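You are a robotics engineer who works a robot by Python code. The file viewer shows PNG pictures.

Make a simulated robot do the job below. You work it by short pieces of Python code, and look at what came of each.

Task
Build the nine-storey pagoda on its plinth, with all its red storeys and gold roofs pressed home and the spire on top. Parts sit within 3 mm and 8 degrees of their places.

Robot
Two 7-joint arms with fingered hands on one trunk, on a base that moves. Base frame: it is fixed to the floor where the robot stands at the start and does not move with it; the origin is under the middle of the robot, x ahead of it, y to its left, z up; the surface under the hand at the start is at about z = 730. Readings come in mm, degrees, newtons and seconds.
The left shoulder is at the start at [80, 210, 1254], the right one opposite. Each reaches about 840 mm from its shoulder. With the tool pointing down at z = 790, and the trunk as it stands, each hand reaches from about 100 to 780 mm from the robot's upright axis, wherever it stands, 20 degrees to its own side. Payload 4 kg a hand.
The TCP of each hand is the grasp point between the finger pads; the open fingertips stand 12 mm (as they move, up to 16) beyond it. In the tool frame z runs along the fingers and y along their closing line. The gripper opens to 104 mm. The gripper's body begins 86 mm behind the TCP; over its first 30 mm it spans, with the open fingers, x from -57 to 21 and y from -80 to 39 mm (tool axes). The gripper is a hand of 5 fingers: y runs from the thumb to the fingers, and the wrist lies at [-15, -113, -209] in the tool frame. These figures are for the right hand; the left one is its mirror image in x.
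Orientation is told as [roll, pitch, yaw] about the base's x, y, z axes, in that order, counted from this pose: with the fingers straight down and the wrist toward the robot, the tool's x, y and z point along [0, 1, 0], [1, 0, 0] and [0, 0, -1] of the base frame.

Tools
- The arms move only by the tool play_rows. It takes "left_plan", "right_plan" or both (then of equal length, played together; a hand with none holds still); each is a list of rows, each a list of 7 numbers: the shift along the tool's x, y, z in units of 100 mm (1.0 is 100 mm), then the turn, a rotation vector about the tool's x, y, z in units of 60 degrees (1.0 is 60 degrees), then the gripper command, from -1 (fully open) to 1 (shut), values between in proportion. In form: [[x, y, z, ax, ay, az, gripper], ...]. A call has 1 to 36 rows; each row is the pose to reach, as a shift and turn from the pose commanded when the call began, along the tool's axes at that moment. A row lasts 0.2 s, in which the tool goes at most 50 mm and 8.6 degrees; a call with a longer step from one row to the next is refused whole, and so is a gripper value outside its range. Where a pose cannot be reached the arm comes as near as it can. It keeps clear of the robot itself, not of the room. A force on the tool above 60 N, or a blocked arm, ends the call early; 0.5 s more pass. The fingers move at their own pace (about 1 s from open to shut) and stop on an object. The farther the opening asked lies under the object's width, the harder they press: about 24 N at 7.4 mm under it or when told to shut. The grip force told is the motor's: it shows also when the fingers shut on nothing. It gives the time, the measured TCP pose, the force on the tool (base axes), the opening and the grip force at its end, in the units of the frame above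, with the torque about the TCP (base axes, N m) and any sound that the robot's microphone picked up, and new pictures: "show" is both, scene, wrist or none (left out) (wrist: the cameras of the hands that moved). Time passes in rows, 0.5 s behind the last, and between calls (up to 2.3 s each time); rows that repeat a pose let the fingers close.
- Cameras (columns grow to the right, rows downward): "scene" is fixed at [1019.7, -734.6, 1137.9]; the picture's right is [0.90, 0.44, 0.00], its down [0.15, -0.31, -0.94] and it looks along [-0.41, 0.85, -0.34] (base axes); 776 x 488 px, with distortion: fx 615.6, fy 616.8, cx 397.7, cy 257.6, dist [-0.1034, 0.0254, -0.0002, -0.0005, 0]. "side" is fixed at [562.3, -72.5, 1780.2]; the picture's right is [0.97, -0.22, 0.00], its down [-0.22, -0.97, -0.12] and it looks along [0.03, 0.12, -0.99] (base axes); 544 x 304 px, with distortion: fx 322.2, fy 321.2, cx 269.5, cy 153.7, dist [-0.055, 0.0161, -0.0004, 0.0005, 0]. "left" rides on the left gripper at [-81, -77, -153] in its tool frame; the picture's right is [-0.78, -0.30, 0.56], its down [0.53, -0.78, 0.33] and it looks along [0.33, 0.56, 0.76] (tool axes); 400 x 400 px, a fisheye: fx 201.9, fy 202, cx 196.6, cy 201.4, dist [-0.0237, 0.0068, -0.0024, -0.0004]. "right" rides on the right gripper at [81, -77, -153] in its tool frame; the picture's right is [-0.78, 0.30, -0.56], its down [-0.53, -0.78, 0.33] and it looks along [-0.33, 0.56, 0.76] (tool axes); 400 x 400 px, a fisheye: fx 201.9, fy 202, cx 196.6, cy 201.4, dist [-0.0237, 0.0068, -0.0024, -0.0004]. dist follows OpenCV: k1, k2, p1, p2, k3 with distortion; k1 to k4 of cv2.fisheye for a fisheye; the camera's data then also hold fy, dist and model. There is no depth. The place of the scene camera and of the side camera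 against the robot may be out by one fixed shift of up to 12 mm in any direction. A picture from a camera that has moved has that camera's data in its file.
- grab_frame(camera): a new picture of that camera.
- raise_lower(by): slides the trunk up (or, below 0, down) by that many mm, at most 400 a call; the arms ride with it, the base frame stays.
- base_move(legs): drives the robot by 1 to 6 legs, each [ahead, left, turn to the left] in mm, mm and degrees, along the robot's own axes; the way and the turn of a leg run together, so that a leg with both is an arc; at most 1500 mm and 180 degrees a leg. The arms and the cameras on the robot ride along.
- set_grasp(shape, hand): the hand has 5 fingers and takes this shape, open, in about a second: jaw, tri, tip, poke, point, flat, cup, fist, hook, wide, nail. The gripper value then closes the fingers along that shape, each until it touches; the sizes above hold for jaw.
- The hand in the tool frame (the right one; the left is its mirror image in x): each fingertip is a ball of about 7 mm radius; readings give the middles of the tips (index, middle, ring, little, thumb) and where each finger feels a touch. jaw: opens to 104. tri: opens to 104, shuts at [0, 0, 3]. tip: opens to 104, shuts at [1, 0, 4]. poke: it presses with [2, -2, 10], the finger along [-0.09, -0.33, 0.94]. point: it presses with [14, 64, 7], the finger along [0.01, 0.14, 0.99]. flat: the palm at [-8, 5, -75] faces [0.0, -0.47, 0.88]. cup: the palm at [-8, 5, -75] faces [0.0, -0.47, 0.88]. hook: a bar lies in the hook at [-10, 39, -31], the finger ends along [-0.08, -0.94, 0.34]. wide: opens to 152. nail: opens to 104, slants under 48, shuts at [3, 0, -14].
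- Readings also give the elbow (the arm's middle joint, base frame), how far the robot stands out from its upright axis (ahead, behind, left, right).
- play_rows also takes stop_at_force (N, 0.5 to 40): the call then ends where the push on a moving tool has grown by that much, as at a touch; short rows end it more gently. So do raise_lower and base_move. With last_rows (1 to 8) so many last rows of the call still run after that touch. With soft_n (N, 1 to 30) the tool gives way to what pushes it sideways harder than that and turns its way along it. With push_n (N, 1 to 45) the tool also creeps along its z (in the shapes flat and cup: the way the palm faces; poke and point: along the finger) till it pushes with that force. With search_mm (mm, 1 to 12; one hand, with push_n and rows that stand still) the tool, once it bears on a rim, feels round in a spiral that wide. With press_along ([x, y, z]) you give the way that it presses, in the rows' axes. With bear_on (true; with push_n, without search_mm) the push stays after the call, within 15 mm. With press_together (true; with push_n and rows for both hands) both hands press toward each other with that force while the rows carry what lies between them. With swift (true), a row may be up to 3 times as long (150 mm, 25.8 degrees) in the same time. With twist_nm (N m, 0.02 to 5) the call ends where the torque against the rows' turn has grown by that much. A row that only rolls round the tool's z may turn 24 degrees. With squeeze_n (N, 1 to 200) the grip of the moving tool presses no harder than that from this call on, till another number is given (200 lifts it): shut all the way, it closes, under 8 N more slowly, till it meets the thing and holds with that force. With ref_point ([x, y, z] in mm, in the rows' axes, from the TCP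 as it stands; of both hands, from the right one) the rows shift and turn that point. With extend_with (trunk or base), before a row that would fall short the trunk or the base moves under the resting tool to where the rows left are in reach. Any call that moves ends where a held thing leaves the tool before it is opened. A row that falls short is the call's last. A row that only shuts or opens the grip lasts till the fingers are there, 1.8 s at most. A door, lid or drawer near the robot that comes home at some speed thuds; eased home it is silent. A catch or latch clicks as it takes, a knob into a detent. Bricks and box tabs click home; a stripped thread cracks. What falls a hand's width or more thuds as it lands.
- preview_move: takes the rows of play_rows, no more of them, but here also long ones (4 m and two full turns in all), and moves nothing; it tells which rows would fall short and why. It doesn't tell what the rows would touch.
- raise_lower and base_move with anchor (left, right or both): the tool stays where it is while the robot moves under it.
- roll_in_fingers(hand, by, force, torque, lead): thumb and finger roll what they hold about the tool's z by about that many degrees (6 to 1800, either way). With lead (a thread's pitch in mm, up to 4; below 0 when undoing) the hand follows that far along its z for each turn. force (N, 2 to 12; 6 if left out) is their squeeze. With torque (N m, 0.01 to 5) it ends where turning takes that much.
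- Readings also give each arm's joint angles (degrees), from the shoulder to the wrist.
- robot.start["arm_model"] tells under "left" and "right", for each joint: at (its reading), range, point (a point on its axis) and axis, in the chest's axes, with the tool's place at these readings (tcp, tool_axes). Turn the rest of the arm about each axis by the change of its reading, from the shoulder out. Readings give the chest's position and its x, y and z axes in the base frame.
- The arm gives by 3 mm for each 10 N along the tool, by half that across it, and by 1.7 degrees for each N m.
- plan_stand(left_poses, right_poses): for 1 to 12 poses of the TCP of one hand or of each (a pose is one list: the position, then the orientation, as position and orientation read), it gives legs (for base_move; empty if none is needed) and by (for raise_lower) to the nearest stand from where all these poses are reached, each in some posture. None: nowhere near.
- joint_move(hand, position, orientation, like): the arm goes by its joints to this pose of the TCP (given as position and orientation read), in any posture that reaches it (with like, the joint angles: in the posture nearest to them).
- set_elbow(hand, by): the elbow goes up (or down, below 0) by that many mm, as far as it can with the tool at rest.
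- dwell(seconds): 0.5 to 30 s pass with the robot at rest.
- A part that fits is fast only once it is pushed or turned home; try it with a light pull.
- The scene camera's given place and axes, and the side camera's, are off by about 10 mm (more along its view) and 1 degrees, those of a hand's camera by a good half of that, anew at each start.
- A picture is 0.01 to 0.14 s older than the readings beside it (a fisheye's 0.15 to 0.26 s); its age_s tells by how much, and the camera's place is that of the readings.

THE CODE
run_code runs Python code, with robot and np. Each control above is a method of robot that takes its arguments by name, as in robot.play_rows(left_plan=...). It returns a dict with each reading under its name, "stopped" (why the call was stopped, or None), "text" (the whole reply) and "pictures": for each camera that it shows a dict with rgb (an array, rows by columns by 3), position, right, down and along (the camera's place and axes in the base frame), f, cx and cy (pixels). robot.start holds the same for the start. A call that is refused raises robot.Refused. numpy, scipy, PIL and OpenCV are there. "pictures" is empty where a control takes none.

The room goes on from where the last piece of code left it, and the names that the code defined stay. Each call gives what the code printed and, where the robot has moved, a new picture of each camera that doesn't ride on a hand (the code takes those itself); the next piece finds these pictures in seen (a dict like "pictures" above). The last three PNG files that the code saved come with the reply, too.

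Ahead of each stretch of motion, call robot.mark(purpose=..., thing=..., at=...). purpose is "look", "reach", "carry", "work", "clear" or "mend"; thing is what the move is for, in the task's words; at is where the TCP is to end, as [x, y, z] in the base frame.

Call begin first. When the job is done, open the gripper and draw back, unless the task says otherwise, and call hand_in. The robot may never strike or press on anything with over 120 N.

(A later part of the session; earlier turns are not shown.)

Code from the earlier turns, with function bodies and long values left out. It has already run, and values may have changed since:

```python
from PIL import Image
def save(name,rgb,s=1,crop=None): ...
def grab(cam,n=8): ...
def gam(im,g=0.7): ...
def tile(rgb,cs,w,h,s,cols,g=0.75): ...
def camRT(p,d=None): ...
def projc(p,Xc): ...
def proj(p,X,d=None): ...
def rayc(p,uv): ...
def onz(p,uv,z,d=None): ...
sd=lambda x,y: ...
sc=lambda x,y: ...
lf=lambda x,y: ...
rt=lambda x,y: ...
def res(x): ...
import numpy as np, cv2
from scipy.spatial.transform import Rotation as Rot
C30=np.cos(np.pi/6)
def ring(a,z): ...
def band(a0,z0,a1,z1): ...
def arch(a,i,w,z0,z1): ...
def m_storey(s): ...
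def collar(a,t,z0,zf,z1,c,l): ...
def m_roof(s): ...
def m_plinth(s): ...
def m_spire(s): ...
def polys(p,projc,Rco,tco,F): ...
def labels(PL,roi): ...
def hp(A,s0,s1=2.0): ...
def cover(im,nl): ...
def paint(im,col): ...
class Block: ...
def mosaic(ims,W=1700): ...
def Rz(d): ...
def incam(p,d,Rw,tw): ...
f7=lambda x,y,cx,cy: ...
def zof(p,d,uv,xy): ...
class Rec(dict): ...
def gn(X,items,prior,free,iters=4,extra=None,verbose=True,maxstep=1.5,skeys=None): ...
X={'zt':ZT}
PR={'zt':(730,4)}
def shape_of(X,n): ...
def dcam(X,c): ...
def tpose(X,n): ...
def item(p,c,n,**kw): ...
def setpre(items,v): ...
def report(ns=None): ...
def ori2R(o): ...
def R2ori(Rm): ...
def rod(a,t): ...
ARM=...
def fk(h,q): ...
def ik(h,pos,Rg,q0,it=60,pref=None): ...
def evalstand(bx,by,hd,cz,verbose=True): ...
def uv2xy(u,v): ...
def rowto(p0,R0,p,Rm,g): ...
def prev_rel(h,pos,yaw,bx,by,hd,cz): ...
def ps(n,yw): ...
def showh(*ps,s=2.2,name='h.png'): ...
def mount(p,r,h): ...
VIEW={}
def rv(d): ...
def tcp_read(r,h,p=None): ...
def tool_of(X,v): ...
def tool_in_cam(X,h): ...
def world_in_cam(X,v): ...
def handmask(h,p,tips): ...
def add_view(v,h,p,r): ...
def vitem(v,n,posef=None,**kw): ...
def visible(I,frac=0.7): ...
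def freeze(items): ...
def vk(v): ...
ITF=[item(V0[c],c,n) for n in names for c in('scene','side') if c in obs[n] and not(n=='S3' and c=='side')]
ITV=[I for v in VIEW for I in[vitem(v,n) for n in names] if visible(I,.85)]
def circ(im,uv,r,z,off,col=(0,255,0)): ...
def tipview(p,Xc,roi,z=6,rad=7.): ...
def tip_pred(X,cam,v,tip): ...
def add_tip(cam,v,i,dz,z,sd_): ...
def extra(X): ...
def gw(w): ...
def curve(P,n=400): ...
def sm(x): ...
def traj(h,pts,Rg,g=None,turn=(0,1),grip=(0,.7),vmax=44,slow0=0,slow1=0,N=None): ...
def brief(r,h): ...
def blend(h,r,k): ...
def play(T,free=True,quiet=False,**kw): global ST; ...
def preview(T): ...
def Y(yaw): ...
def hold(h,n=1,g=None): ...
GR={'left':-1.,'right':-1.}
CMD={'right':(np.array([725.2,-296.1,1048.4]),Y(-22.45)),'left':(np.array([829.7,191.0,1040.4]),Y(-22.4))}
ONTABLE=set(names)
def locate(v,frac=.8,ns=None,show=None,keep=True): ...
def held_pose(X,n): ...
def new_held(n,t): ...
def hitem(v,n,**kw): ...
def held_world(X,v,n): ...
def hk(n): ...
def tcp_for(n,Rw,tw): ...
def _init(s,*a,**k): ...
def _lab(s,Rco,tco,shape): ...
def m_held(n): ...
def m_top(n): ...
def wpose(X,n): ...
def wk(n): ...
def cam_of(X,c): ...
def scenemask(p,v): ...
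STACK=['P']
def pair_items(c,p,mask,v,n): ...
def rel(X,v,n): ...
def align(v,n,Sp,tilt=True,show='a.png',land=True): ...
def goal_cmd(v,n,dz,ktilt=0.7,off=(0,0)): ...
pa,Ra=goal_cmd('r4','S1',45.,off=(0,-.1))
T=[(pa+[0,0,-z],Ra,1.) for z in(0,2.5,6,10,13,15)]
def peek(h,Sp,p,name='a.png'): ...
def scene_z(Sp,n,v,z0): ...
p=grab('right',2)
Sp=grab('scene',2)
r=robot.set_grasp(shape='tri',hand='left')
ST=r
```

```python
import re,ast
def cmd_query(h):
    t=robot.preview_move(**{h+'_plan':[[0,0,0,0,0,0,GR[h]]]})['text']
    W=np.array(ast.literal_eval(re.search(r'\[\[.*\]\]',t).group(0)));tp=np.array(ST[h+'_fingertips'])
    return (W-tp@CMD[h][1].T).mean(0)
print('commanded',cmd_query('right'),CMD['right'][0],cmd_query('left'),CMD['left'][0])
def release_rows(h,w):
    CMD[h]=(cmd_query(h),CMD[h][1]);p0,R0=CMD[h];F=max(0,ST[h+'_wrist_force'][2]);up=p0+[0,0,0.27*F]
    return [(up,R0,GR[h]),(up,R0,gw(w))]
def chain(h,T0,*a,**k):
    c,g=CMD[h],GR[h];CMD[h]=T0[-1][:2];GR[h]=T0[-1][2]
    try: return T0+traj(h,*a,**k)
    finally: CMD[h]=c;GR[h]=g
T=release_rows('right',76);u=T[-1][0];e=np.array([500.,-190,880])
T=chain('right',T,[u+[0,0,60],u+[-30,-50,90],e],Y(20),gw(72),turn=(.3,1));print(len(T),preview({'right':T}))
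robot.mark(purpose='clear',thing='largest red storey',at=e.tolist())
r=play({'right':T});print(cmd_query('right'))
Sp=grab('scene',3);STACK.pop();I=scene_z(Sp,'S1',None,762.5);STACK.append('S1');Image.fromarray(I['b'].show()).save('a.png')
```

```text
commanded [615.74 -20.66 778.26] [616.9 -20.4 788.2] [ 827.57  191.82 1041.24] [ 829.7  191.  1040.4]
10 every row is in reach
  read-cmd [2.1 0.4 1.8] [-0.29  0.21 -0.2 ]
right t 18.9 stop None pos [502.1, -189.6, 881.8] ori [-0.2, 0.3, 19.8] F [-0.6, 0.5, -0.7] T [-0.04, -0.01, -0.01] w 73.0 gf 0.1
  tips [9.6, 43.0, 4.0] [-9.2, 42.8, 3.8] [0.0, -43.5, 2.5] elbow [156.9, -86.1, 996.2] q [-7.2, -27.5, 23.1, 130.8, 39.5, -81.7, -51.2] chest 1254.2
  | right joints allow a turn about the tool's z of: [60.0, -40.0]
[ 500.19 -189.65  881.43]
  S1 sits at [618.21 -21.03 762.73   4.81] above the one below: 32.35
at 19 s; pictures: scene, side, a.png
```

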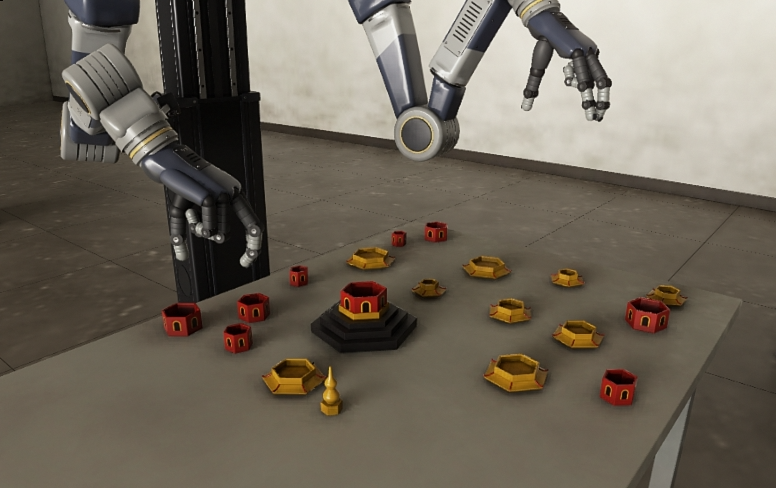

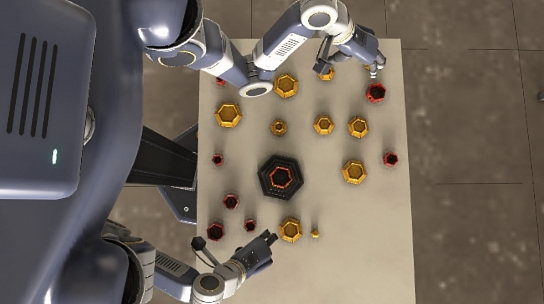

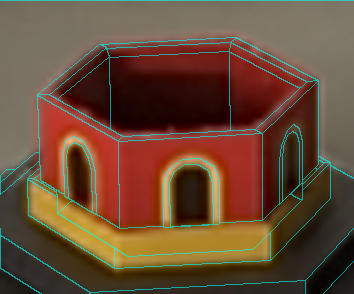

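```python
def release_rows(h,w):
    act=tcp_read(ST,h)[0];CMD[h]=(cmd_query(h),CMD[h][1]);p0,R0=CMD[h];up=p0+[0,0,max(0,0.85*(act[2]-p0[2]))]
    print(' unload by %.1f'%(up[2]-p0[2]))
    return [(up,R0,GR[h]),(up,R0,gw(w))]
X['WS1.x'],X['WS1.y'],X['WS1.z'],X['WS1.yaw']=X['P.x'],X['P.y'],762.6,X['P.yaw']
for k in wk('S1'): PR[k]=(X[k],.3)
CMD['left']=(cmd_query('left'),CMD['left'][1])
Rg=Y(X['R1.yaw']-60);g=np.array([X['R1.x'],X['R1.y'],X['zt']+21.])
T=traj('left',[g+[25,0,150],g+[0,0,24]],Rg,gw(78),turn=(0,.85));print(len(T),preview({'left':T}))
robot.mark(purpose='reach',thing='largest gold roof',at=g.round(1).tolist())
r=play({'left':T});p=grab('left',3);add_view('l2','left',p,r)
its=locate('l2',show='b.png');Sp=grab('scene',3)
def tipcheck(v,Sp,name='a.png'):
    h=VIEW[v]['h'];t,Rt=tool_of(X,v);tp=np.array(VIEW[v]['r'][h+'_fingertips'])[[0,1,4]];Rm,tc=cam_of(X,'scene');Rc,tcc=tool_in_cam(X,h)
    c=projc(Sp,Rm@t+tc)[0].astype(int)
    Image.fromarray(mosaic([tipview(Sp,(tp@Rt.T+t)@Rm.T+tc,(c[0]-50,c[1]-35,c[0]+50,c[1]+40),8),tipview(VIEW[v]['p'],tp@Rc.T+tcc,(130,170,270,315),6)])).save(name)
tipcheck('l2',Sp);print(cmd_query('left'))
```

```text
12 left hand would fall short: row 6, 7, 8, 9, 10, 11, 12 (row 6: the arm would meet the robot's body; short by 37.0 mm and 3.0 degrees; another posture of the arm reaches the last pose; with extend_with the robot looks for a place from which the rows are in reach)
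  read-cmd [37.67 -3.4  74.62] [ 0.07 -0.07  0.7 ]
left t 21.9 stop None pos [533.4, 219.4, 850.0] ori [0.1, 0.0, -47.2] F [-0.7, 0.4, -0.3] T [0.01, -0.02, 0.03] w 77.0 gf 0.0
  tips [-8.1, 46.5, 4.4] [9.0, 44.7, 2.6] [0.0, -47.6, 2.9] elbow [183.9, 273.8, 1151.3] q [17.1, -66.9, 19.3, 133.2, 57.8, -53.2, -76.4] chest 1252.1
  | left hand out of reach, approached as far as the arm can: row 9 (row 9: the arm would meet the robot's body; short by 9.0 mm and 0.0 degrees)
  | left joints allow a turn about the tool's z of: [170.0, 0.0]
l2 ['S9', 'S4', 'S6', 'P', 'S5', 'T', 'S8', 'S3', 'R3', 'R1', 'R4', 'S7'] delta [ 0.41 -0.82 -0.63  0.01  0.17 -0.2 ] tcp [532.8  220.46 850.6 ] [  0.3    0.05 -46.96]
[533.12 220.55 847.87]
at 22 s; pictures: scene, side, b.png, a.png
```

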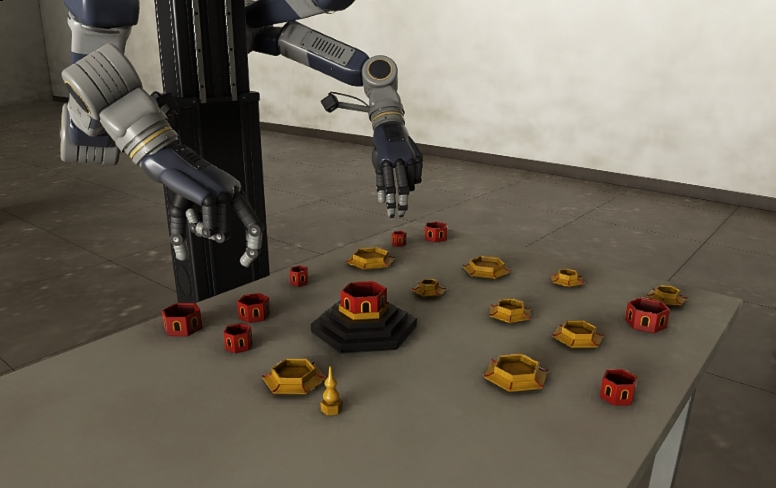

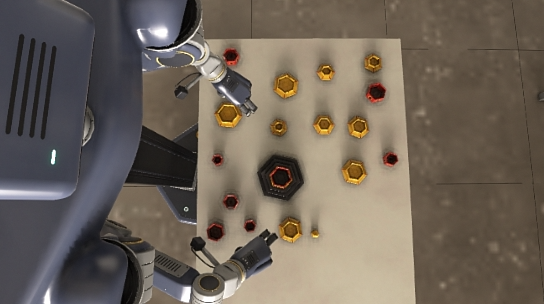

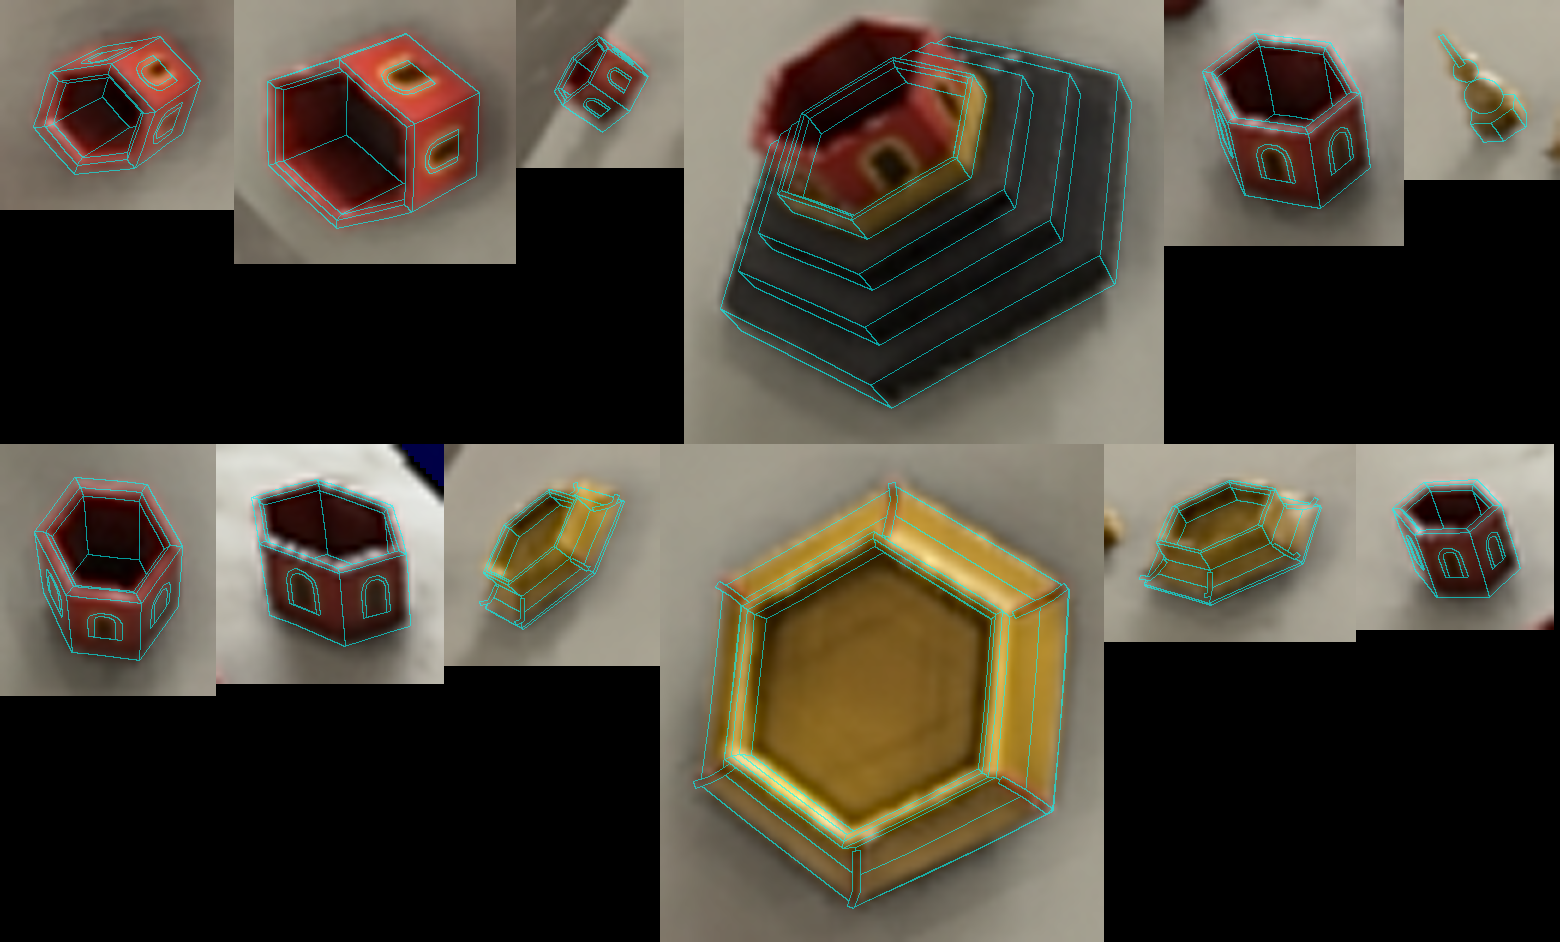

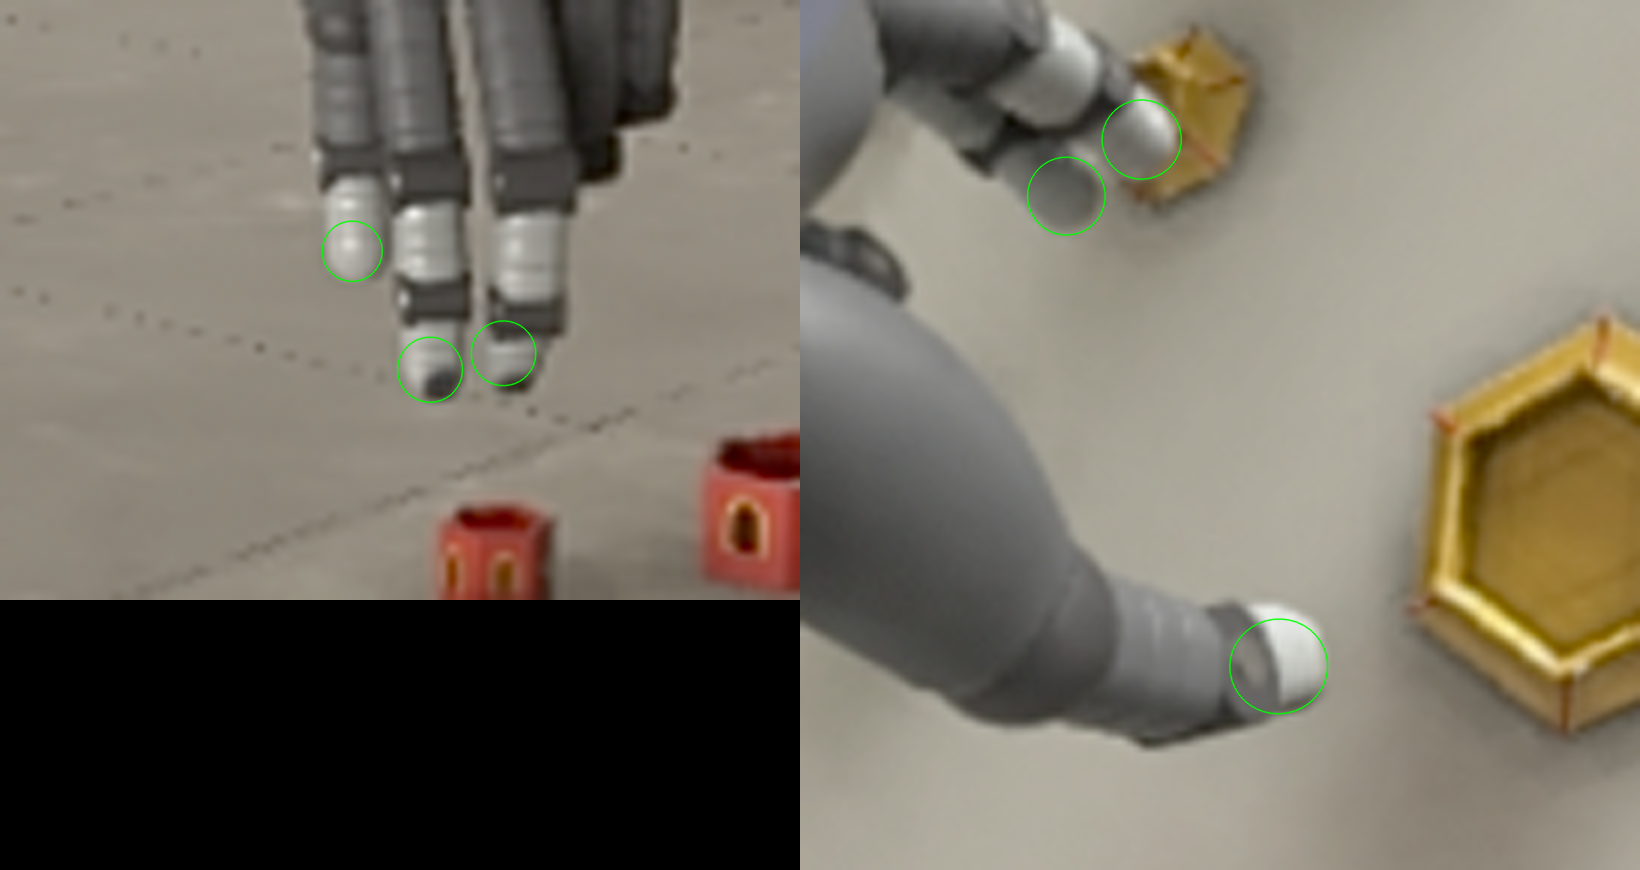

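```python
CMD['left']=(CMD['left'][0],ori2R([0.1,0,-47.2]));CMD['left']=(cmd_query('left'),CMD['left'][1]);GR['left']=gw(78)
ITV[:]=[I for I in ITV if not(I['c']=='l2' and I['n'] in('T','P'))]
for a in[('scene','l2',4,(0,0),8,.5),('scene','l2',0,(0,-1),8,.5),('scene','l2',1,(4,3),8,.6),('left','l2',0,(-3,-1),6,.6),('left','l2',1,(-3,-5),6,.6),('left','l2',4,(-1,-8),6,.8)]: add_tip(*a)
for I in ITV:
    if I['c']=='l2': I['frozen']=False
sdv=gn(X,ITF+ITV,PR,[k for k in X if k[0] not in 'HW'],iters=3,extra=extra);freeze(ITV);report(['P','R1','S2'])
g=np.array([X['R1.x'],X['R1.y'],X['zt']+21.])
for yw in(-47.9,-107.9,12.1):
    for via in([0,0,50],[30,0,20],[15,30,40]):
        T=traj('left',[g+via,g+[0,0,20],g],Y(yw),turn=(0,.8));print(yw,via,len(T),preview({'left':T}))
```

```text
it 0 cost 7240 max step r4.2 2.25
it 1 cost 7130 max step S3.h 0.13
it 2 cost 7046 max step S9.w1 0.18
P x 617.93(0.35) y -21.20(0.37) yaw 4.81(0.16) a 31.76(0.12)
R1 x 495.42(0.46) y 222.53(0.42) yaw 12.11(0.14) a 29.56(0.08)
S2 x 994.20(0.44) y 187.31(0.50) yaw 29.20(0.23) a 27.01(0.08) h 0.97(0.67) w 1.02(0.66) w0 -0.03(0.71) w1 0.83(0.69)
S h 29.41 t 3.38 w 3.38 wf 1.57 w0 8.94 w1 18.35
R de 11.94 ze 4.31 fa 1.36 zc 12.12 zt 21.40 sag 1.05 up 3.76 t 2.39 zf 12.43
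P a0 67.88 z0 13.58 a1 55.43 z1 23.38 a2 43.48 z2 32.06 zt 41.69 t 2.33
T h 11.71 z1 19.84 r1 8.36 z2 35.69 r2 5.35 z3 57.12 r3 1.63
zt 730.214299805965 0.35303287796045174
scene [ 4.59 -6.57  0.67 -0.46 -0.34 -0.55] [0.9  0.41 0.38 0.02 0.06 0.02]
side [  3.34 -11.16  -4.08   0.08   0.27  -0.47] [1.65 1.79 0.51 0.09 0.09 0.07]
left [ 3.21  4.13 -1.1  -0.24  0.56  0.14] [0.39 0.42 0.38 0.08 0.08 0.08]
right [-1.39  1.97  5.37  0.06 -0.23 -0.01] [0.37 0.34 0.33 0.07 0.07 0.08]
-47.9 [0, 0, 50] 5 left hand would fall short: row 1, 2, 3, 4, 5 (row 1: the arm would meet the robot's body; short by 16.0 mm and 0.0 degrees; another posture of the arm reaches the last pose; with extend_with the robot looks for a place from which the rows are in reach)
-47.9 [30, 0, 20] 5 every row is in reach
-47.9 [15, 30, 40] 5 every row is in reach
-107.9 [0, 0, 50] 10 every row is in reach
-107.9 [30, 0, 20] 10 every row is in reach
-107.9 [15, 30, 40] 10 every row is in reach
12.1 [0, 0, 50] 10 left hand would fall short: row 1, 2, 3, 4, 5, 6, 7, 8, 9, 10 (row 1: the arm would meet the robot's body; short by 13.0 mm and 7.0 degrees; another posture of the arm reaches the last pose; with extend_with the robot looks for a place from which the rows are in reach)
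12.1 [30, 0, 20] 10 left hand would fall short: row 1, 2, 3, 4, 5, 6, 7, 8, 9, 10 (row 1: the arm would meet the robot's body; short by 14.0 mm and 7.0 degrees; another posture of the arm reaches the last pose; with extend_with the robot looks for a place from which the rows are in reach)
12.1 [15, 30, 40] 10 left hand would fall short: row 1, 2, 3, 4, 5, 6, 7, 8, 9, 10 (row 1: the arm would meet the robot's body; short by 14.0 mm and 7.0 degrees; another posture of the arm reaches the last pose; with extend_with the robot looks for a place from which the rows are in reach)
at 22 s; pictures: scene, side
```

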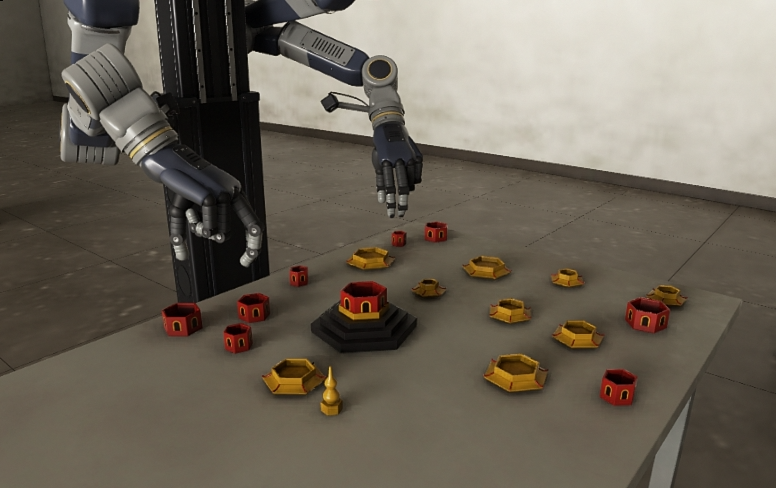

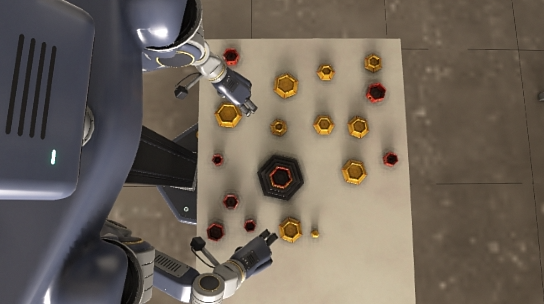

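```python
src7=r'''
def hand_spheres(h,w):
    y=w/2+8;S=[(9,y,4,7.5),(-9,y,4,7.5),(0,-y,3.5,7.5),(9,y+12,-14,9),(-9,y+12,-14,9),(0,y+14,-40,18),(0,-y-6,-22,10),(0,-42,-62,20),
      (-28,5,-28,10),(-42,-2,-38,10),(-35,25,-60,20),(-15,-5,-95,45),(-15,-50,-130,45),(-15,-85,-170,45),(-15,-113,-209,60),(81,-77,-153,30),(45,-88,-165,18)]
    S=np.array(S,float)
    if h=='left': S[:,0]*=-1
    return S
def dims(n):
    s=shape_of(X,n)
    return ((s['a']+s.get('de',0))/C30+(1.5 if n[0]=='R' else 0),{'S':s.get('h'),'R':21.5,'T':58,'P':41.7}[n[0]])
def obstacles(skip=()):
    O=[(n,X[n+'.x'],X[n+'.y'],dims(n)[0],X['zt']+dims(n)[1]) for n in ONTABLE if n!='P' and n not in skip]
    O.append(('plinth',X['P.x'],X['P.y'],79,X['zt']+32))
    O+=[('tower:'+n,X['P.x'],X['P.y'],dims(n)[0],wpose(X,n)[1][2]+(dims(n)[1] if n[0]!='R' else 12)) for n in STACK if n not in skip]
    O+=[('tower:'+n,X['P.x'],X['P.y'],X[n+'.a']/C30,wpose(X,n)[1][2]+21.5) for n in STACK if n not in skip and n[0]=='R']
    return O
def cyl_d(P,o):
    dr=np.hypot(P[:,0]-o[1],P[:,1]-o[2])-o[3];dz=P[:,2]-o[4]
    return np.where((dr>0)&(dz>0),np.hypot(dr,dz),np.maximum(dr,dz))
def clearance(h,T,held=None,skip=(),top=4):
    O=obstacles(skip);best={};prev=CMD[h][0],CMD[h][1],GR[h];oh='left' if h=='right' else 'right'
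    So=hand_spheres(oh,80);Po=So[:,:3]@CMD[oh][1].T+CMD[oh][0]
    for k,(p,Rm,g) in enumerate(T):
        for f in(.5,1):
            pp=prev[0]+(p-prev[0])*f;RR=prev[1]@Rot.from_rotvec(Rot.from_matrix(prev[1].T@Rm).as_rotvec()*f).as_matrix()
            S=hand_spheres(h,2*X[held+'.a']-6 if held else (1-g)*52);P=S[:,:3]@RR.T+pp
            for o in O:
                d=cyl_d(P,o)-S[:,3];j=d.argmin();key=o[0].split(':')[0]
                if d[j]<best.get(key,(1e9,))[0]: best[key]=(round(float(d[j]),1),k+1,'sph%d'%j)
                if held:
                    b=pp+RR@held_pose(X,held)[1];d=cyl_d(b[None],(0,o[1],o[2],o[3]+dims(held)[0],o[4]))[0]
                    if d<best.get(key,(1e9,))[0]: best[key]=(round(float(d),1),k+1,'part')
            d=(np.linalg.norm(P[:,None]-Po[None],axis=2)-S[:,3,None]-So[None,:,3]).min()
            if d<best.get('other hand',(1e9,))[0]: best['other hand']=(round(float(d),1),k+1,'')
        prev=(p,Rm,g)
    return sorted(best.items(),key=lambda kv:kv[1][0])[:top]
def checked(h,T,held=None,skip=(),mind=3):
    t=preview({h:T});c=clearance(h,T,held,skip);print(len(T),'rows:',t,c)
    assert t.startswith('every row is in reach'),'not in reach'
    assert c[0][1][0]>=mind,'too close'
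def resync(h):
    CMD[h]=(cmd_query(h),CMD[h][1])
def after_grip(h,n,v):
    p=grab(h,2);add_view(v,h,p,ST);ONTABLE.discard(n)
    locate(v,ns=[q for q in ONTABLE if q!='P'],keep=False)
    t,Rt=tool_of(X,v);new_held(n,Rt.T@(tpose(X,n)[1]-t));print(' expected in hand',np.array([X[k] for k in hk(n)]))
    pr=dict(PR);pr[f'H{n}.2']=(X[f'H{n}.2'],.5)
    for j in(3,4): pr[f'H{n}.{j}']=(0,.7)
    I=hitem(v,n,pre=1.);gn(X,[I],pr,hk(n),iters=3,verbose=False);I['pre']=0;sd_=gn(X,[I],pr,hk(n),iters=3,verbose=False)
    print(' in hand',np.array([X[k] for k in hk(n)]),np.array([sd_[k] for k in hk(n)]))
    for k in hk(n): PR[k]=(X[k],1. if k[-1] in'012' else 1.5)
    return I,p
'''
exec(src7)
Rg=Y(X['R1.yaw']-60);g=np.array([X['R1.x'],X['R1.y'],X['zt']+20.3])-Rg@[0,0,0]
T=traj('left',[g+[18,4,45],g+[0,0,30],g],Rg,turn=(0,.6));T+=[(g,Rg,1.)]
print([ (t[0]-g).round().tolist() for t in T])
checked('left',T,skip=['R1'])
r=play({'left':T},free=False)
I,p=after_grip('left','R1','l3');Image.fromarray(I['b'].show()).save('b.png');peek('left',grab('scene',1),p)
```

```text
[[32.0, -1.0, 83.0], [18.0, 1.0, 54.0], [5.0, 1.0, 25.0], [1.0, 0.0, 8.0], [0.0, 0.0, 0.0], [0.0, 0.0, 0.0]]
6 rows: every row is in reach [('S9', (66.0, 5, 'sph6')), ('R9', (76.5, 5, 'sph4')), ('S8', (107.9, 5, 'sph3')), ('R2', (120.5, 5, 'sph10'))]
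left t 22.4 stop None pos [532.9, 220.1, 848.9] ori [0.1, 0.2, -47.0] F [0.2, 0.5, 0.5] T [0.0, -0.02, -0.01] w 77.1 gf 0.0
  tips [-8.1, 46.5, 4.4] [9.0, 44.7, 2.6] [0.0, -47.6, 2.9] elbow [183.3, 271.4, 1153.5] q [17.1, -66.8, 19.2, 132.8, 57.9, -53.0, -76.7] chest 1252.1
  | left hand out of reach, approached as far as the arm can: row 1 (row 1: the arm would meet the robot's body; short by 15.0 mm and 0.0 degrees)
  | left joints allow a turn about the tool's z of: [170.0, 0.0]
l3 ['S9', 'S4', 'S6', 'S5', 'T', 'S8', 'S3', 'R3', 'R4', 'S7'] delta [-1.3   0.95 -1.97 -0.17  0.24  0.22] tcp [532.75 219.14 850.14] [  0.35   0.07 -47.22]
 expected in hand [-25.83 -27.69 119.81   0.     0.     0.  ]
 in hand [-25.95 -27.55 119.84  -0.11  -0.47  -0.67] [0.11 0.13 0.27 0.37 0.34 0.16]
at 22 s; pictures: scene, side, b.png, a.png
```

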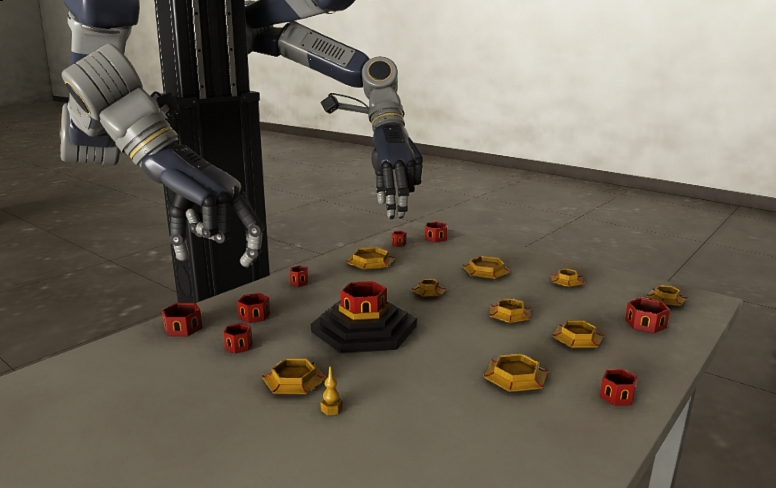

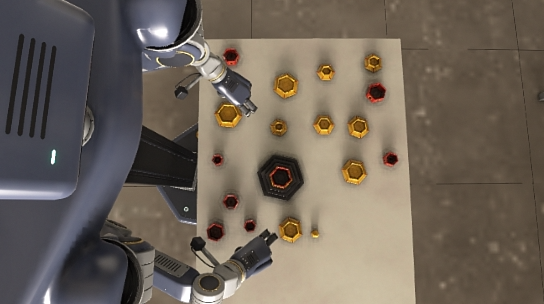

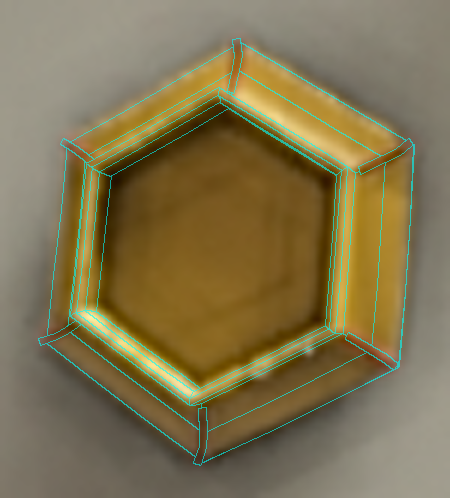

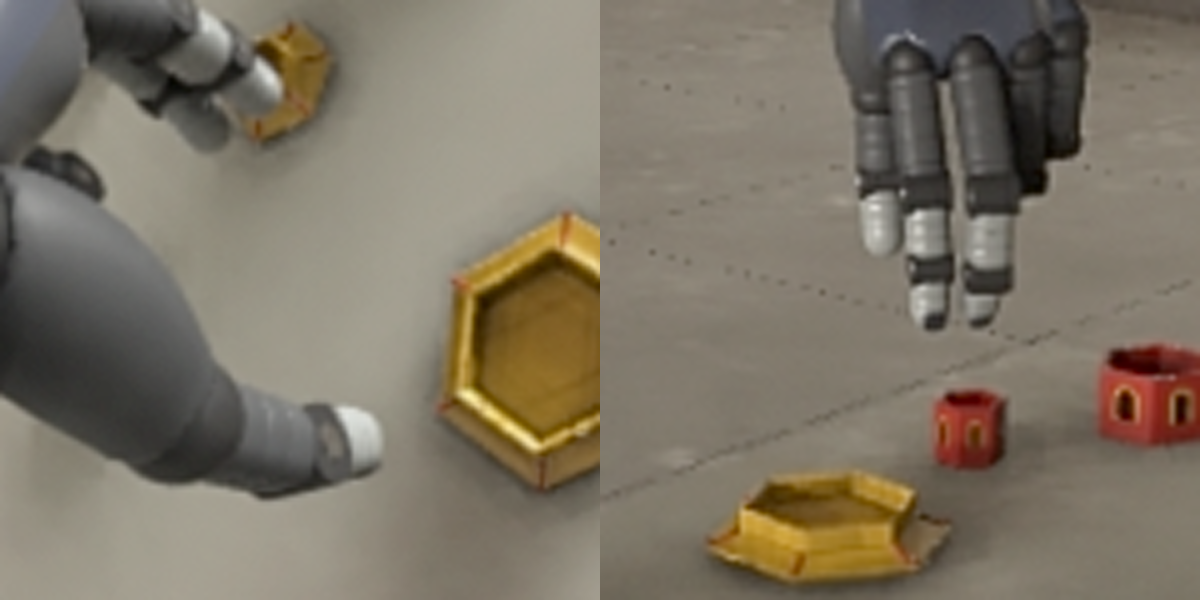

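```python
ONTABLE.add('R1');GR['left']=gw(77)
CMD['left']=(CMD['left'][0],ori2R([0.1,0.1,-47.1]));resync('left');print(CMD['left'][0])
def chest(r=None):
    r=r or ST;return np.array(r['chest position']),Rot.from_matrix(np.array(r['chest axes']).T).as_matrix()
def ik_sw(h,pos,Rg,q0,elb,it=60,dz=0):
    """posture for a base-frame pose whose elbow is as near as may be to elb (chest frame)"""
    c,Rc=chest();pos=Rc.T@(pos-c-[0,0,dz]);Rg=Rc.T@Rg;m=ARM[h];q=np.array(q0,float)
    for k in range(it):
        p,Rm,pts,axs=fk(h,q);e=np.concatenate([pos-p,200*Rot.from_matrix(Rg@Rm.T).as_rotvec()])
        J=np.vstack([np.cross(axs,p-pts).T,200*axs.T]);Ji=J.T@np.linalg.inv(J@J.T+9*np.eye(6))
        nv=np.linalg.svd(J)[2][-1];Je=np.cross(axs,pts[3]-pts).T*(np.arange(7)<3);ve=Je@nv
        dq=Ji@e+(nv*np.clip(ve@(elb-pts[3])/(ve@ve+100),-.1,.1)*.7 if k<it-6 and elb is not None else 0)
        dq*=min(1,0.25/np.abs(dq).max());q=np.clip(q+np.degrees(dq),m['rg'][:,0],m['rg'][:,1])
    p,Rm,pts,axs=fk(h,q);return q,np.linalg.norm(np.concatenate([pos-p,200*Rot.from_matrix(Rg@Rm.T).as_rotvec()])),pts
q0=np.array(ST['left_joint angles']);print(fk('left',q0)[2][[1,3,5]])
g=np.array([X['R1.x'],X['R1.y'],X['zt']+20.3]);c,Rc=chest()
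for ang in(-10,10,30,50,70,90):
    elb=np.array([77-280*np.cos(np.radians(ang)),210+280*np.sin(np.radians(ang)),-120])
    q,e,pts=ik_sw('left',g+[0,0,32],Rg,q0,elb);q2,e2,_=ik_sw('left',g,Rg,q,elb)
    path=np.array([Rc@fk('left',q0+(q-q0)*s_)[0]+c for s_ in np.linspace(0,1,6)])-g
    print(ang,q.round(),'%.1f'%e,pts[3].round(),q2.round(),path.round().tolist())
```

```text
[533.16 220.66 846.87]
[[  76.9   209.7     0.3 ]
 [-191.53  120.11 -101.22]
 [  54.13  266.79 -193.81]]
-10 [ 12. -66.  14. 119.  66. -39. -89.] 22.3 [-198.  147. -105.] [  9. -65.  13. 112.  68. -36. -91.] [[35.0, -1.0, 99.0], [34.0, -3.0, 86.0], [32.0, -4.0, 74.0], [29.0, -4.0, 61.0], [25.0, -4.0, 48.0], [20.0, -4.0, 35.0]]
10 [ -8. -66.  10. 120.  64. -22. -73.] 62.3 [-203.  245. -104.] [-10. -66.   8. 112.  66. -19. -76.] [[35.0, -1.0, 99.0], [42.0, -8.0, 88.0], [47.0, -14.0, 77.0], [49.0, -20.0, 66.0], [49.0, -25.0, 55.0], [48.0, -29.0, 44.0]]
30 [-30. -66.   3. 120.   1.  -7.   4.] 89.6 [-168.  350. -104.] [-30. -66.   3. 112.   0.  -6.   4.] [[35.0, -1.0, 99.0], [36.0, 9.0, 76.0], [45.0, 11.0, 60.0], [55.0, -0.0, 51.0], [60.0, -26.0, 50.0], [48.0, -63.0, 54.0]]
50 [-37. -66.   1. 120. -39. -10.  48.] 92.5 [-148.  380. -104.] [-50. -66.  -3. 112. -66. -19.  85.] [[35.0, -1.0, 99.0], [28.0, 23.0, 68.0], [41.0, 35.0, 52.0], [62.0, 22.0, 47.0], [69.0, -18.0, 49.0], [41.0, -71.0, 55.0]]
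70 [-37. -66.   1. 120. -39. -10.  48.] 92.5 [-148.  380. -104.] [-71. -66.  -9. 112. -68. -37. 101.] [[35.0, -1.0, 99.0], [28.0, 23.0, 68.0], [41.0, 35.0, 52.0], [62.0, 22.0, 47.0], [69.0, -18.0, 49.0], [41.0, -71.0, 55.0]]
90 [-37. -66.   1. 120. -39. -10.  48.] 92.5 [-148.  380. -104.] [-89. -65. -13. 112. -63. -53. 111.] [[35.0, -1.0, 99.0], [28.0, 23.0, 68.0], [41.0, 35.0, 52.0], [62.0, 22.0, 47.0], [69.0, -18.0, 49.0], [41.0, -71.0, 55.0]]
at 22 s; pictures: scene, side
```

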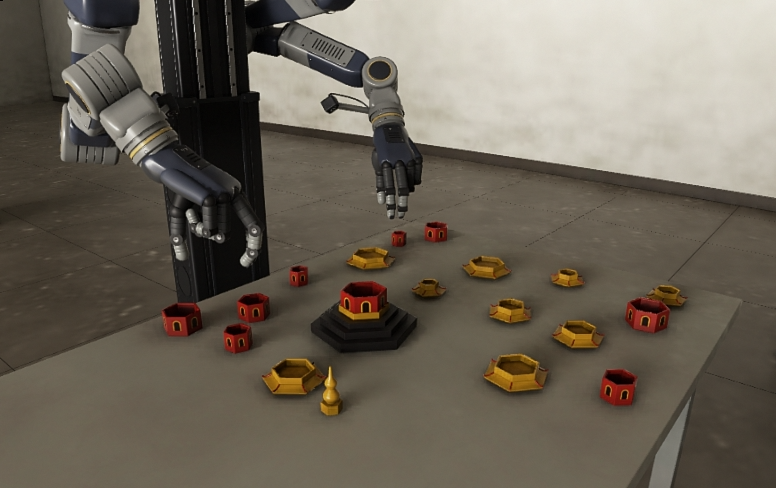

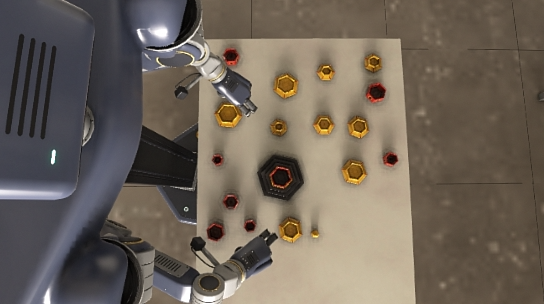

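```python
Rg=Y(X['R1.yaw']-120)
def shifted(T,d,ramp=3): return [(p+np.array(d)*min(1,(k+1)/ramp),Rm,g_) for k,(p,Rm,g_) in enumerate(T)]
for via in([45,0,55],[35,0,45]):
    T=traj('left',[g+via,g+[0,0,32],g],Rg,turn=(0,.72))
    print(via,[(t[0]-g).round().tolist()+[round(R2ori(t[1])[2])] for t in T])
    for d in([0,0,0],[-15,5,0],[-15,-10,10],[-30,0,15]): print(d,preview({'left':shifted(T,d)})[:150])
q=q0
for t in T:
    q,e,pts=ik_sw('left',t[0],t[1],q,None,20);print(q.round(),'%.1f'%e,pts[3].round())
```

```text
[45, 0, 55] [[38.0, -1.0, 84.0, -54], [37.0, -1.0, 75.0, -62], [34.0, -1.0, 67.0, -69], [31.0, -1.0, 60.0, -77], [27.0, -0.0, 53.0, -85], [23.0, -0.0, 47.0, -92], [18.0, -0.0, 39.0, -100], [11.0, -0.0, 29.0, -107], [1.0, -0.0, 10.0, -108], [0.0, 0.0, 0.0, -108]]
[0, 0, 0] every row is in reach
[-15, 5, 0] every row is in reach
[-15, -10, 10] every row is in reach
[-30, 0, 15] every row is in reach
[35, 0, 45] [[36.0, -1.0, 84.0, -54], [34.0, -1.0, 75.0, -62], [32.0, -1.0, 67.0, -69], [29.0, -1.0, 60.0, -77], [26.0, -1.0, 54.0, -85], [22.0, -0.0, 47.0, -92], [17.0, -0.0, 39.0, -100], [10.0, -0.0, 29.0, -107], [1.0, -0.0, 10.0, -108], [0.0, 0.0, 0.0, -108]]
[0, 0, 0] every row is in reach
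[-15, 5, 0] every row is in reach
[-15, -10, 10] every row is in reach
[-30, 0, 15] every row is in reach
[ 12. -63.  21. 129.  59. -56. -79.] 0.0 [-191.  146. -120.]
[  7. -61.  23. 127.  60. -59. -83.] 0.0 [-191.  171. -132.]
[  2. -59.  24. 125.  61. -62. -86.] 0.0 [-188.  194. -141.]
[ -3. -57.  26. 123.  62. -65. -90.] 0.0 [-183.  215. -150.]
[ -8. -55.  27. 121.  63. -68. -93.] 0.0 [-177.  235. -158.]
[-12. -53.  28. 119.  63. -71. -97.] 0.0 [-170.  253. -165.]
[ -16.  -52.   28.  117.   62.  -73. -100.] 0.0 [-163.  270. -171.]
[ -20.  -51.   28.  115.   62.  -75. -104.] 0.0 [-155.  285. -176.]
[ -20.  -51.   26.  112.   61.  -72. -107.] 0.0 [-155.  283. -176.]
[ -20.  -50.   25.  110.   61.  -71. -108.] 0.0 [-153.  283. -179.]
at 22 s; pictures: scene, side
```

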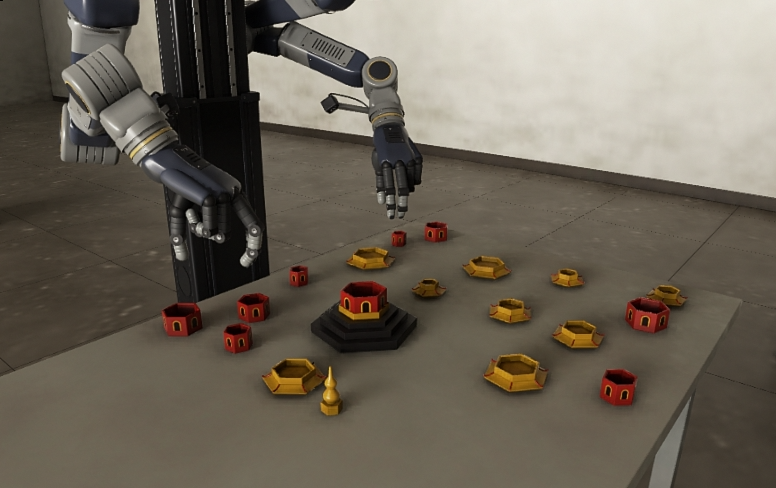

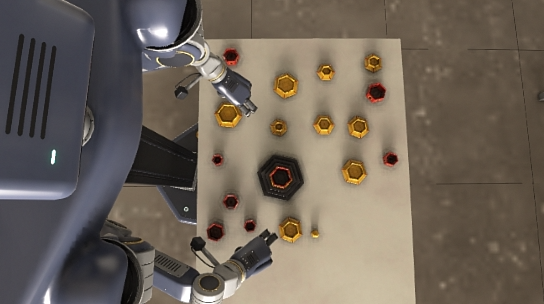

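```python
_play=play
def play(T,**kw):
    r=_play(T,**kw)
    if 'out of reach' in r['text']:
        for h in T: blend(h,r,1.);resync(h)
        raise RuntimeError('fell short')
    return r
def obstacles(skip=()):
    O=[]
    def add(nm,n,x,y,z):
        if n[0]=='R': O.append((nm,x,y,dims(n)[0],z+7));O.append((nm,x,y,X[n+'.a']/C30,z+21.5))
        else: O.append((nm,x,y,dims(n)[0],z+dims(n)[1]))
    for n in ONTABLE:
        if n!='P' and n not in skip: add(n,n,X[n+'.x'],X[n+'.y'],X['zt'])
    O.append(('plinth',X['P.x'],X['P.y'],79,X['zt']+32))
    for n in STACK:
        if n not in skip: add('tower:'+n,n,X['P.x'],X['P.y'],wpose(X,n)[1][2])
    return O
T=traj('left',[g+[30,0,62],g+[0,0,45],g],Rg,turn=(0,.62));T+=[(g,Rg,1.)]
print([(t[0]-g).round().tolist()+[round(R2ori(t[1])[2])] for t in T])
checked('left',T[:-1],mind=.5)
r=play({'left':T},free=False)
I,p=after_grip('left','R1','l3');Image.fromarray(I['b'].show()).save('b.png');peek('left',grab('scene',1),p);print(cmd_query('left'),CMD['left'][0])
```

```text
[[34.0, -1.0, 86.0, -55], [31.0, -1.0, 78.0, -62], [28.0, -1.0, 72.0, -70], [25.0, -1.0, 66.0, -78], [21.0, -0.0, 61.0, -86], [17.0, -0.0, 54.0, -94], [13.0, -0.0, 47.0, -101], [6.0, -0.0, 33.0, -108], [1.0, -0.0, 10.0, -108], [0.0, 0.0, 0.0, -108], [0.0, 0.0, 0.0, -108]]
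10 rows: every row is in reach [('R1', (1.8, 10, 'sph0')), ('S9', (51.0, 10, 'sph6')), ('S8', (67.2, 10, 'sph5')), ('R9', (103.6, 10, 'sph9'))]
left t 25.9 stop None pos [493.8, 221.2, 751.1] ori [0.1, 0.0, -108.1] F [0.8, 0.8, 1.2] T [-0.06, -0.01, 0.0] w 54.2 gf 24.4
  tips [-9.0, 33.8, 3.5] [9.4, 34.4, 4.3] [0.5, -35.5, 2.8] elbow [266.1, 373.7, 1067.0] q [-10.5, -47.9, 23.8, 110.1, 56.9, -76.4, -112.4] chest 1253.7
  | left_touch: [[-8.7, 29.1, 4.1], [9.0, 30.6, 6.9], -, -, [-0.3, -29.4, 3.2]]
  | left joints allow a turn about the tool's z of: [180.0, -40.0]
l3 ['S9', 'S5', 'R2', 'T', 'S8', 'S3', 'R4', 'S7'] delta [-0.82 -0.48 -1.29  0.08  0.12  0.03] tcp [493.17 221.25 751.9 ] [   0.26   -0.   -108.15]
 expected in hand [ 1.64 -1.92 21.69  0.    0.    0.  ]
 in hand [ 2.2  -2.08 21.61  0.01 -0.17 -0.57] [0.18 0.23 0.31 0.38 0.36 0.23]
[494.7  222.49 751.04] [495.42 222.53 750.51]
at 26 s; pictures: scene, side, b.png, a.png
```

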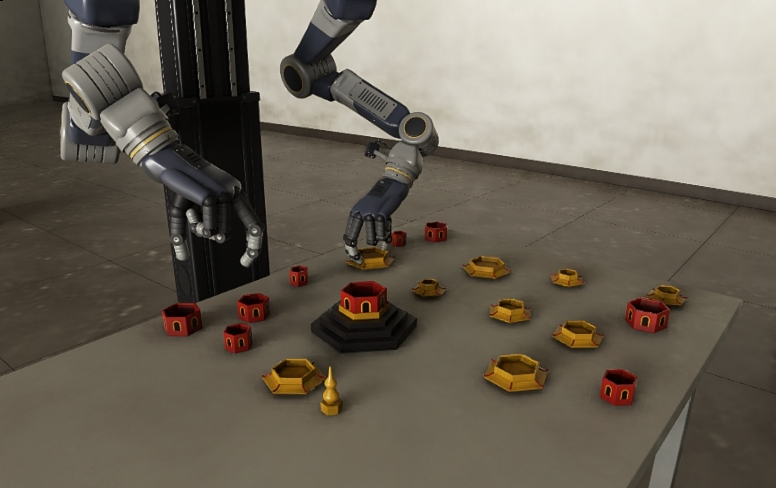

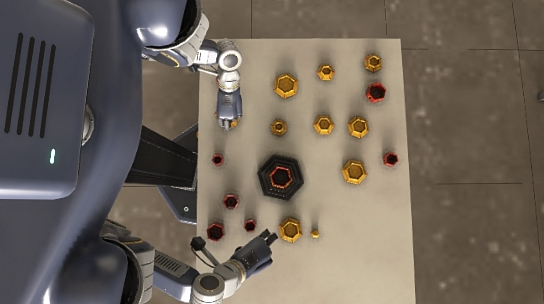

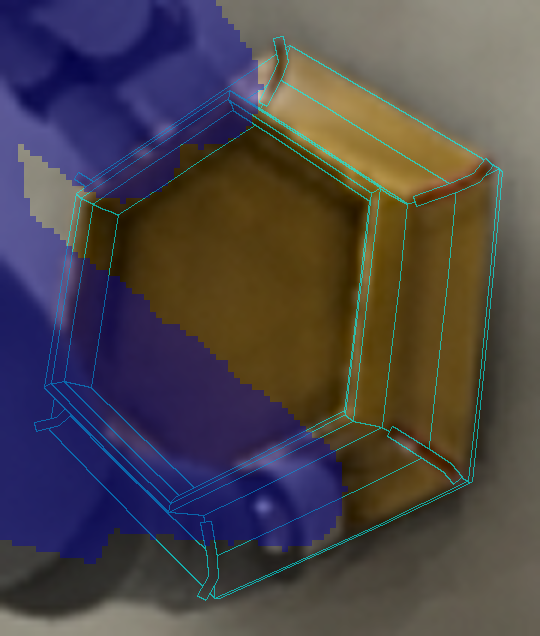

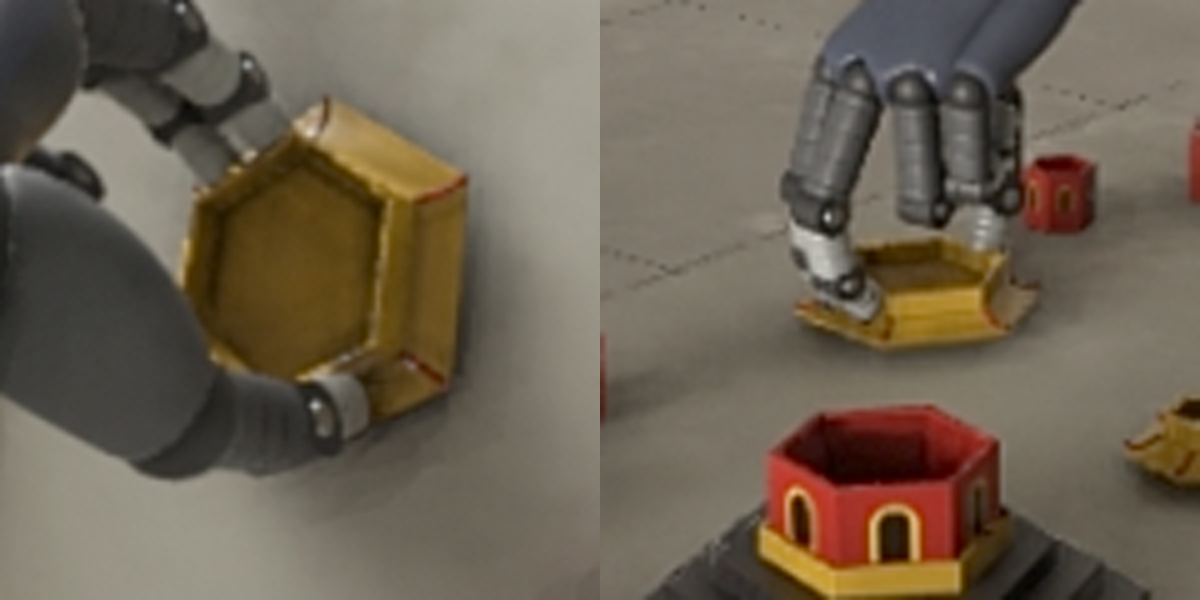

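```python
src8=r'''
def coloured(p,er=2):
    I=cv2.GaussianBlur(p['f32'],(0,0),.6);c=((I[...,0]-I[...,2])/(I.sum(2)+20)>.15).astype(np.uint8)
    return cv2.erode(c,cv2.getStructuringElement(cv2.MORPH_ELLIPSE,(2*er+1,2*er+1)))
_hm=globals().get('_hm') or handmask
def handmask(h,p,tips):
    m=_hm(h,p,tips);Rc,tc=tool_in_cam(X,h);uv=projc(p,np.array(tips)@Rc.T+tc)
    mx=(lambda q:np.array(q,float)) if h=='right' else (lambda q:np.array(q,float)*[-1,1]+[397,0])
    z=np.ones_like(m);a=uv[4]+[0,3];b=mx((226,278))+[0,(uv[4,1]-270)*.3]
    for s_ in np.linspace(0,1,10): cv2.circle(z,tuple(np.round(a+(b-a)*s_).astype(int).tolist()),int(12+9*s_),0,-1)
    m&=z;c=coloured(p);box=np.zeros_like(m);box[185:310,140:258]=1
    return m|(c&box)
_sm=globals().get('_sm') or scenemask
def scenemask(p,v): return _sm(p,v)|coloured(p,2)
'''
exec(src8)
VIEW['l3']['mask']=handmask('left',VIEW['l3']['p'],VIEW['l3']['r']['left_fingertips'])
for start in([2.2,-2,21.6],[2.2,.2,21.6]):
    for j in range(6): X[f'HR1.{j}']=(start+[0,0,0])[j]
    pr=dict(PR);pr['HR1.2']=(21.7,.5);pr['HR1.1']=(0,3)
    I=hitem('l3','R1',pre=.6);gn(X,[I],pr,hk('R1'),iters=3,verbose=False);I['pre']=0;gn(X,[I],pr,hk('R1'),iters=4,verbose=False);print(np.array([X[k] for k in hk('R1')]),I['b'].cost)
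b=I['b'];raw=cv2.resize(gam(np.clip(b.I,0,255),.6),None,fx=6,fy=6,interpolation=cv2.INTER_CUBIC)
Image.fromarray(mosaic([b.show(),raw,tipview(VIEW['l3']['p'],np.array(ST['left_fingertips'])[[0,1,4]]@tool_in_cam(X,'left')[0].T+tool_in_cam(X,'left')[1],b.roi,6)])).save('b.png')
```

```text
[ 2.37 -1.65 21.97  0.05 -0.3  -0.73] 1129.6069439465787
[ 2.88 -0.59 22.01 -0.53  0.83 -0.28] 1182.8664647801925
at 26 s; pictures: b.png
```

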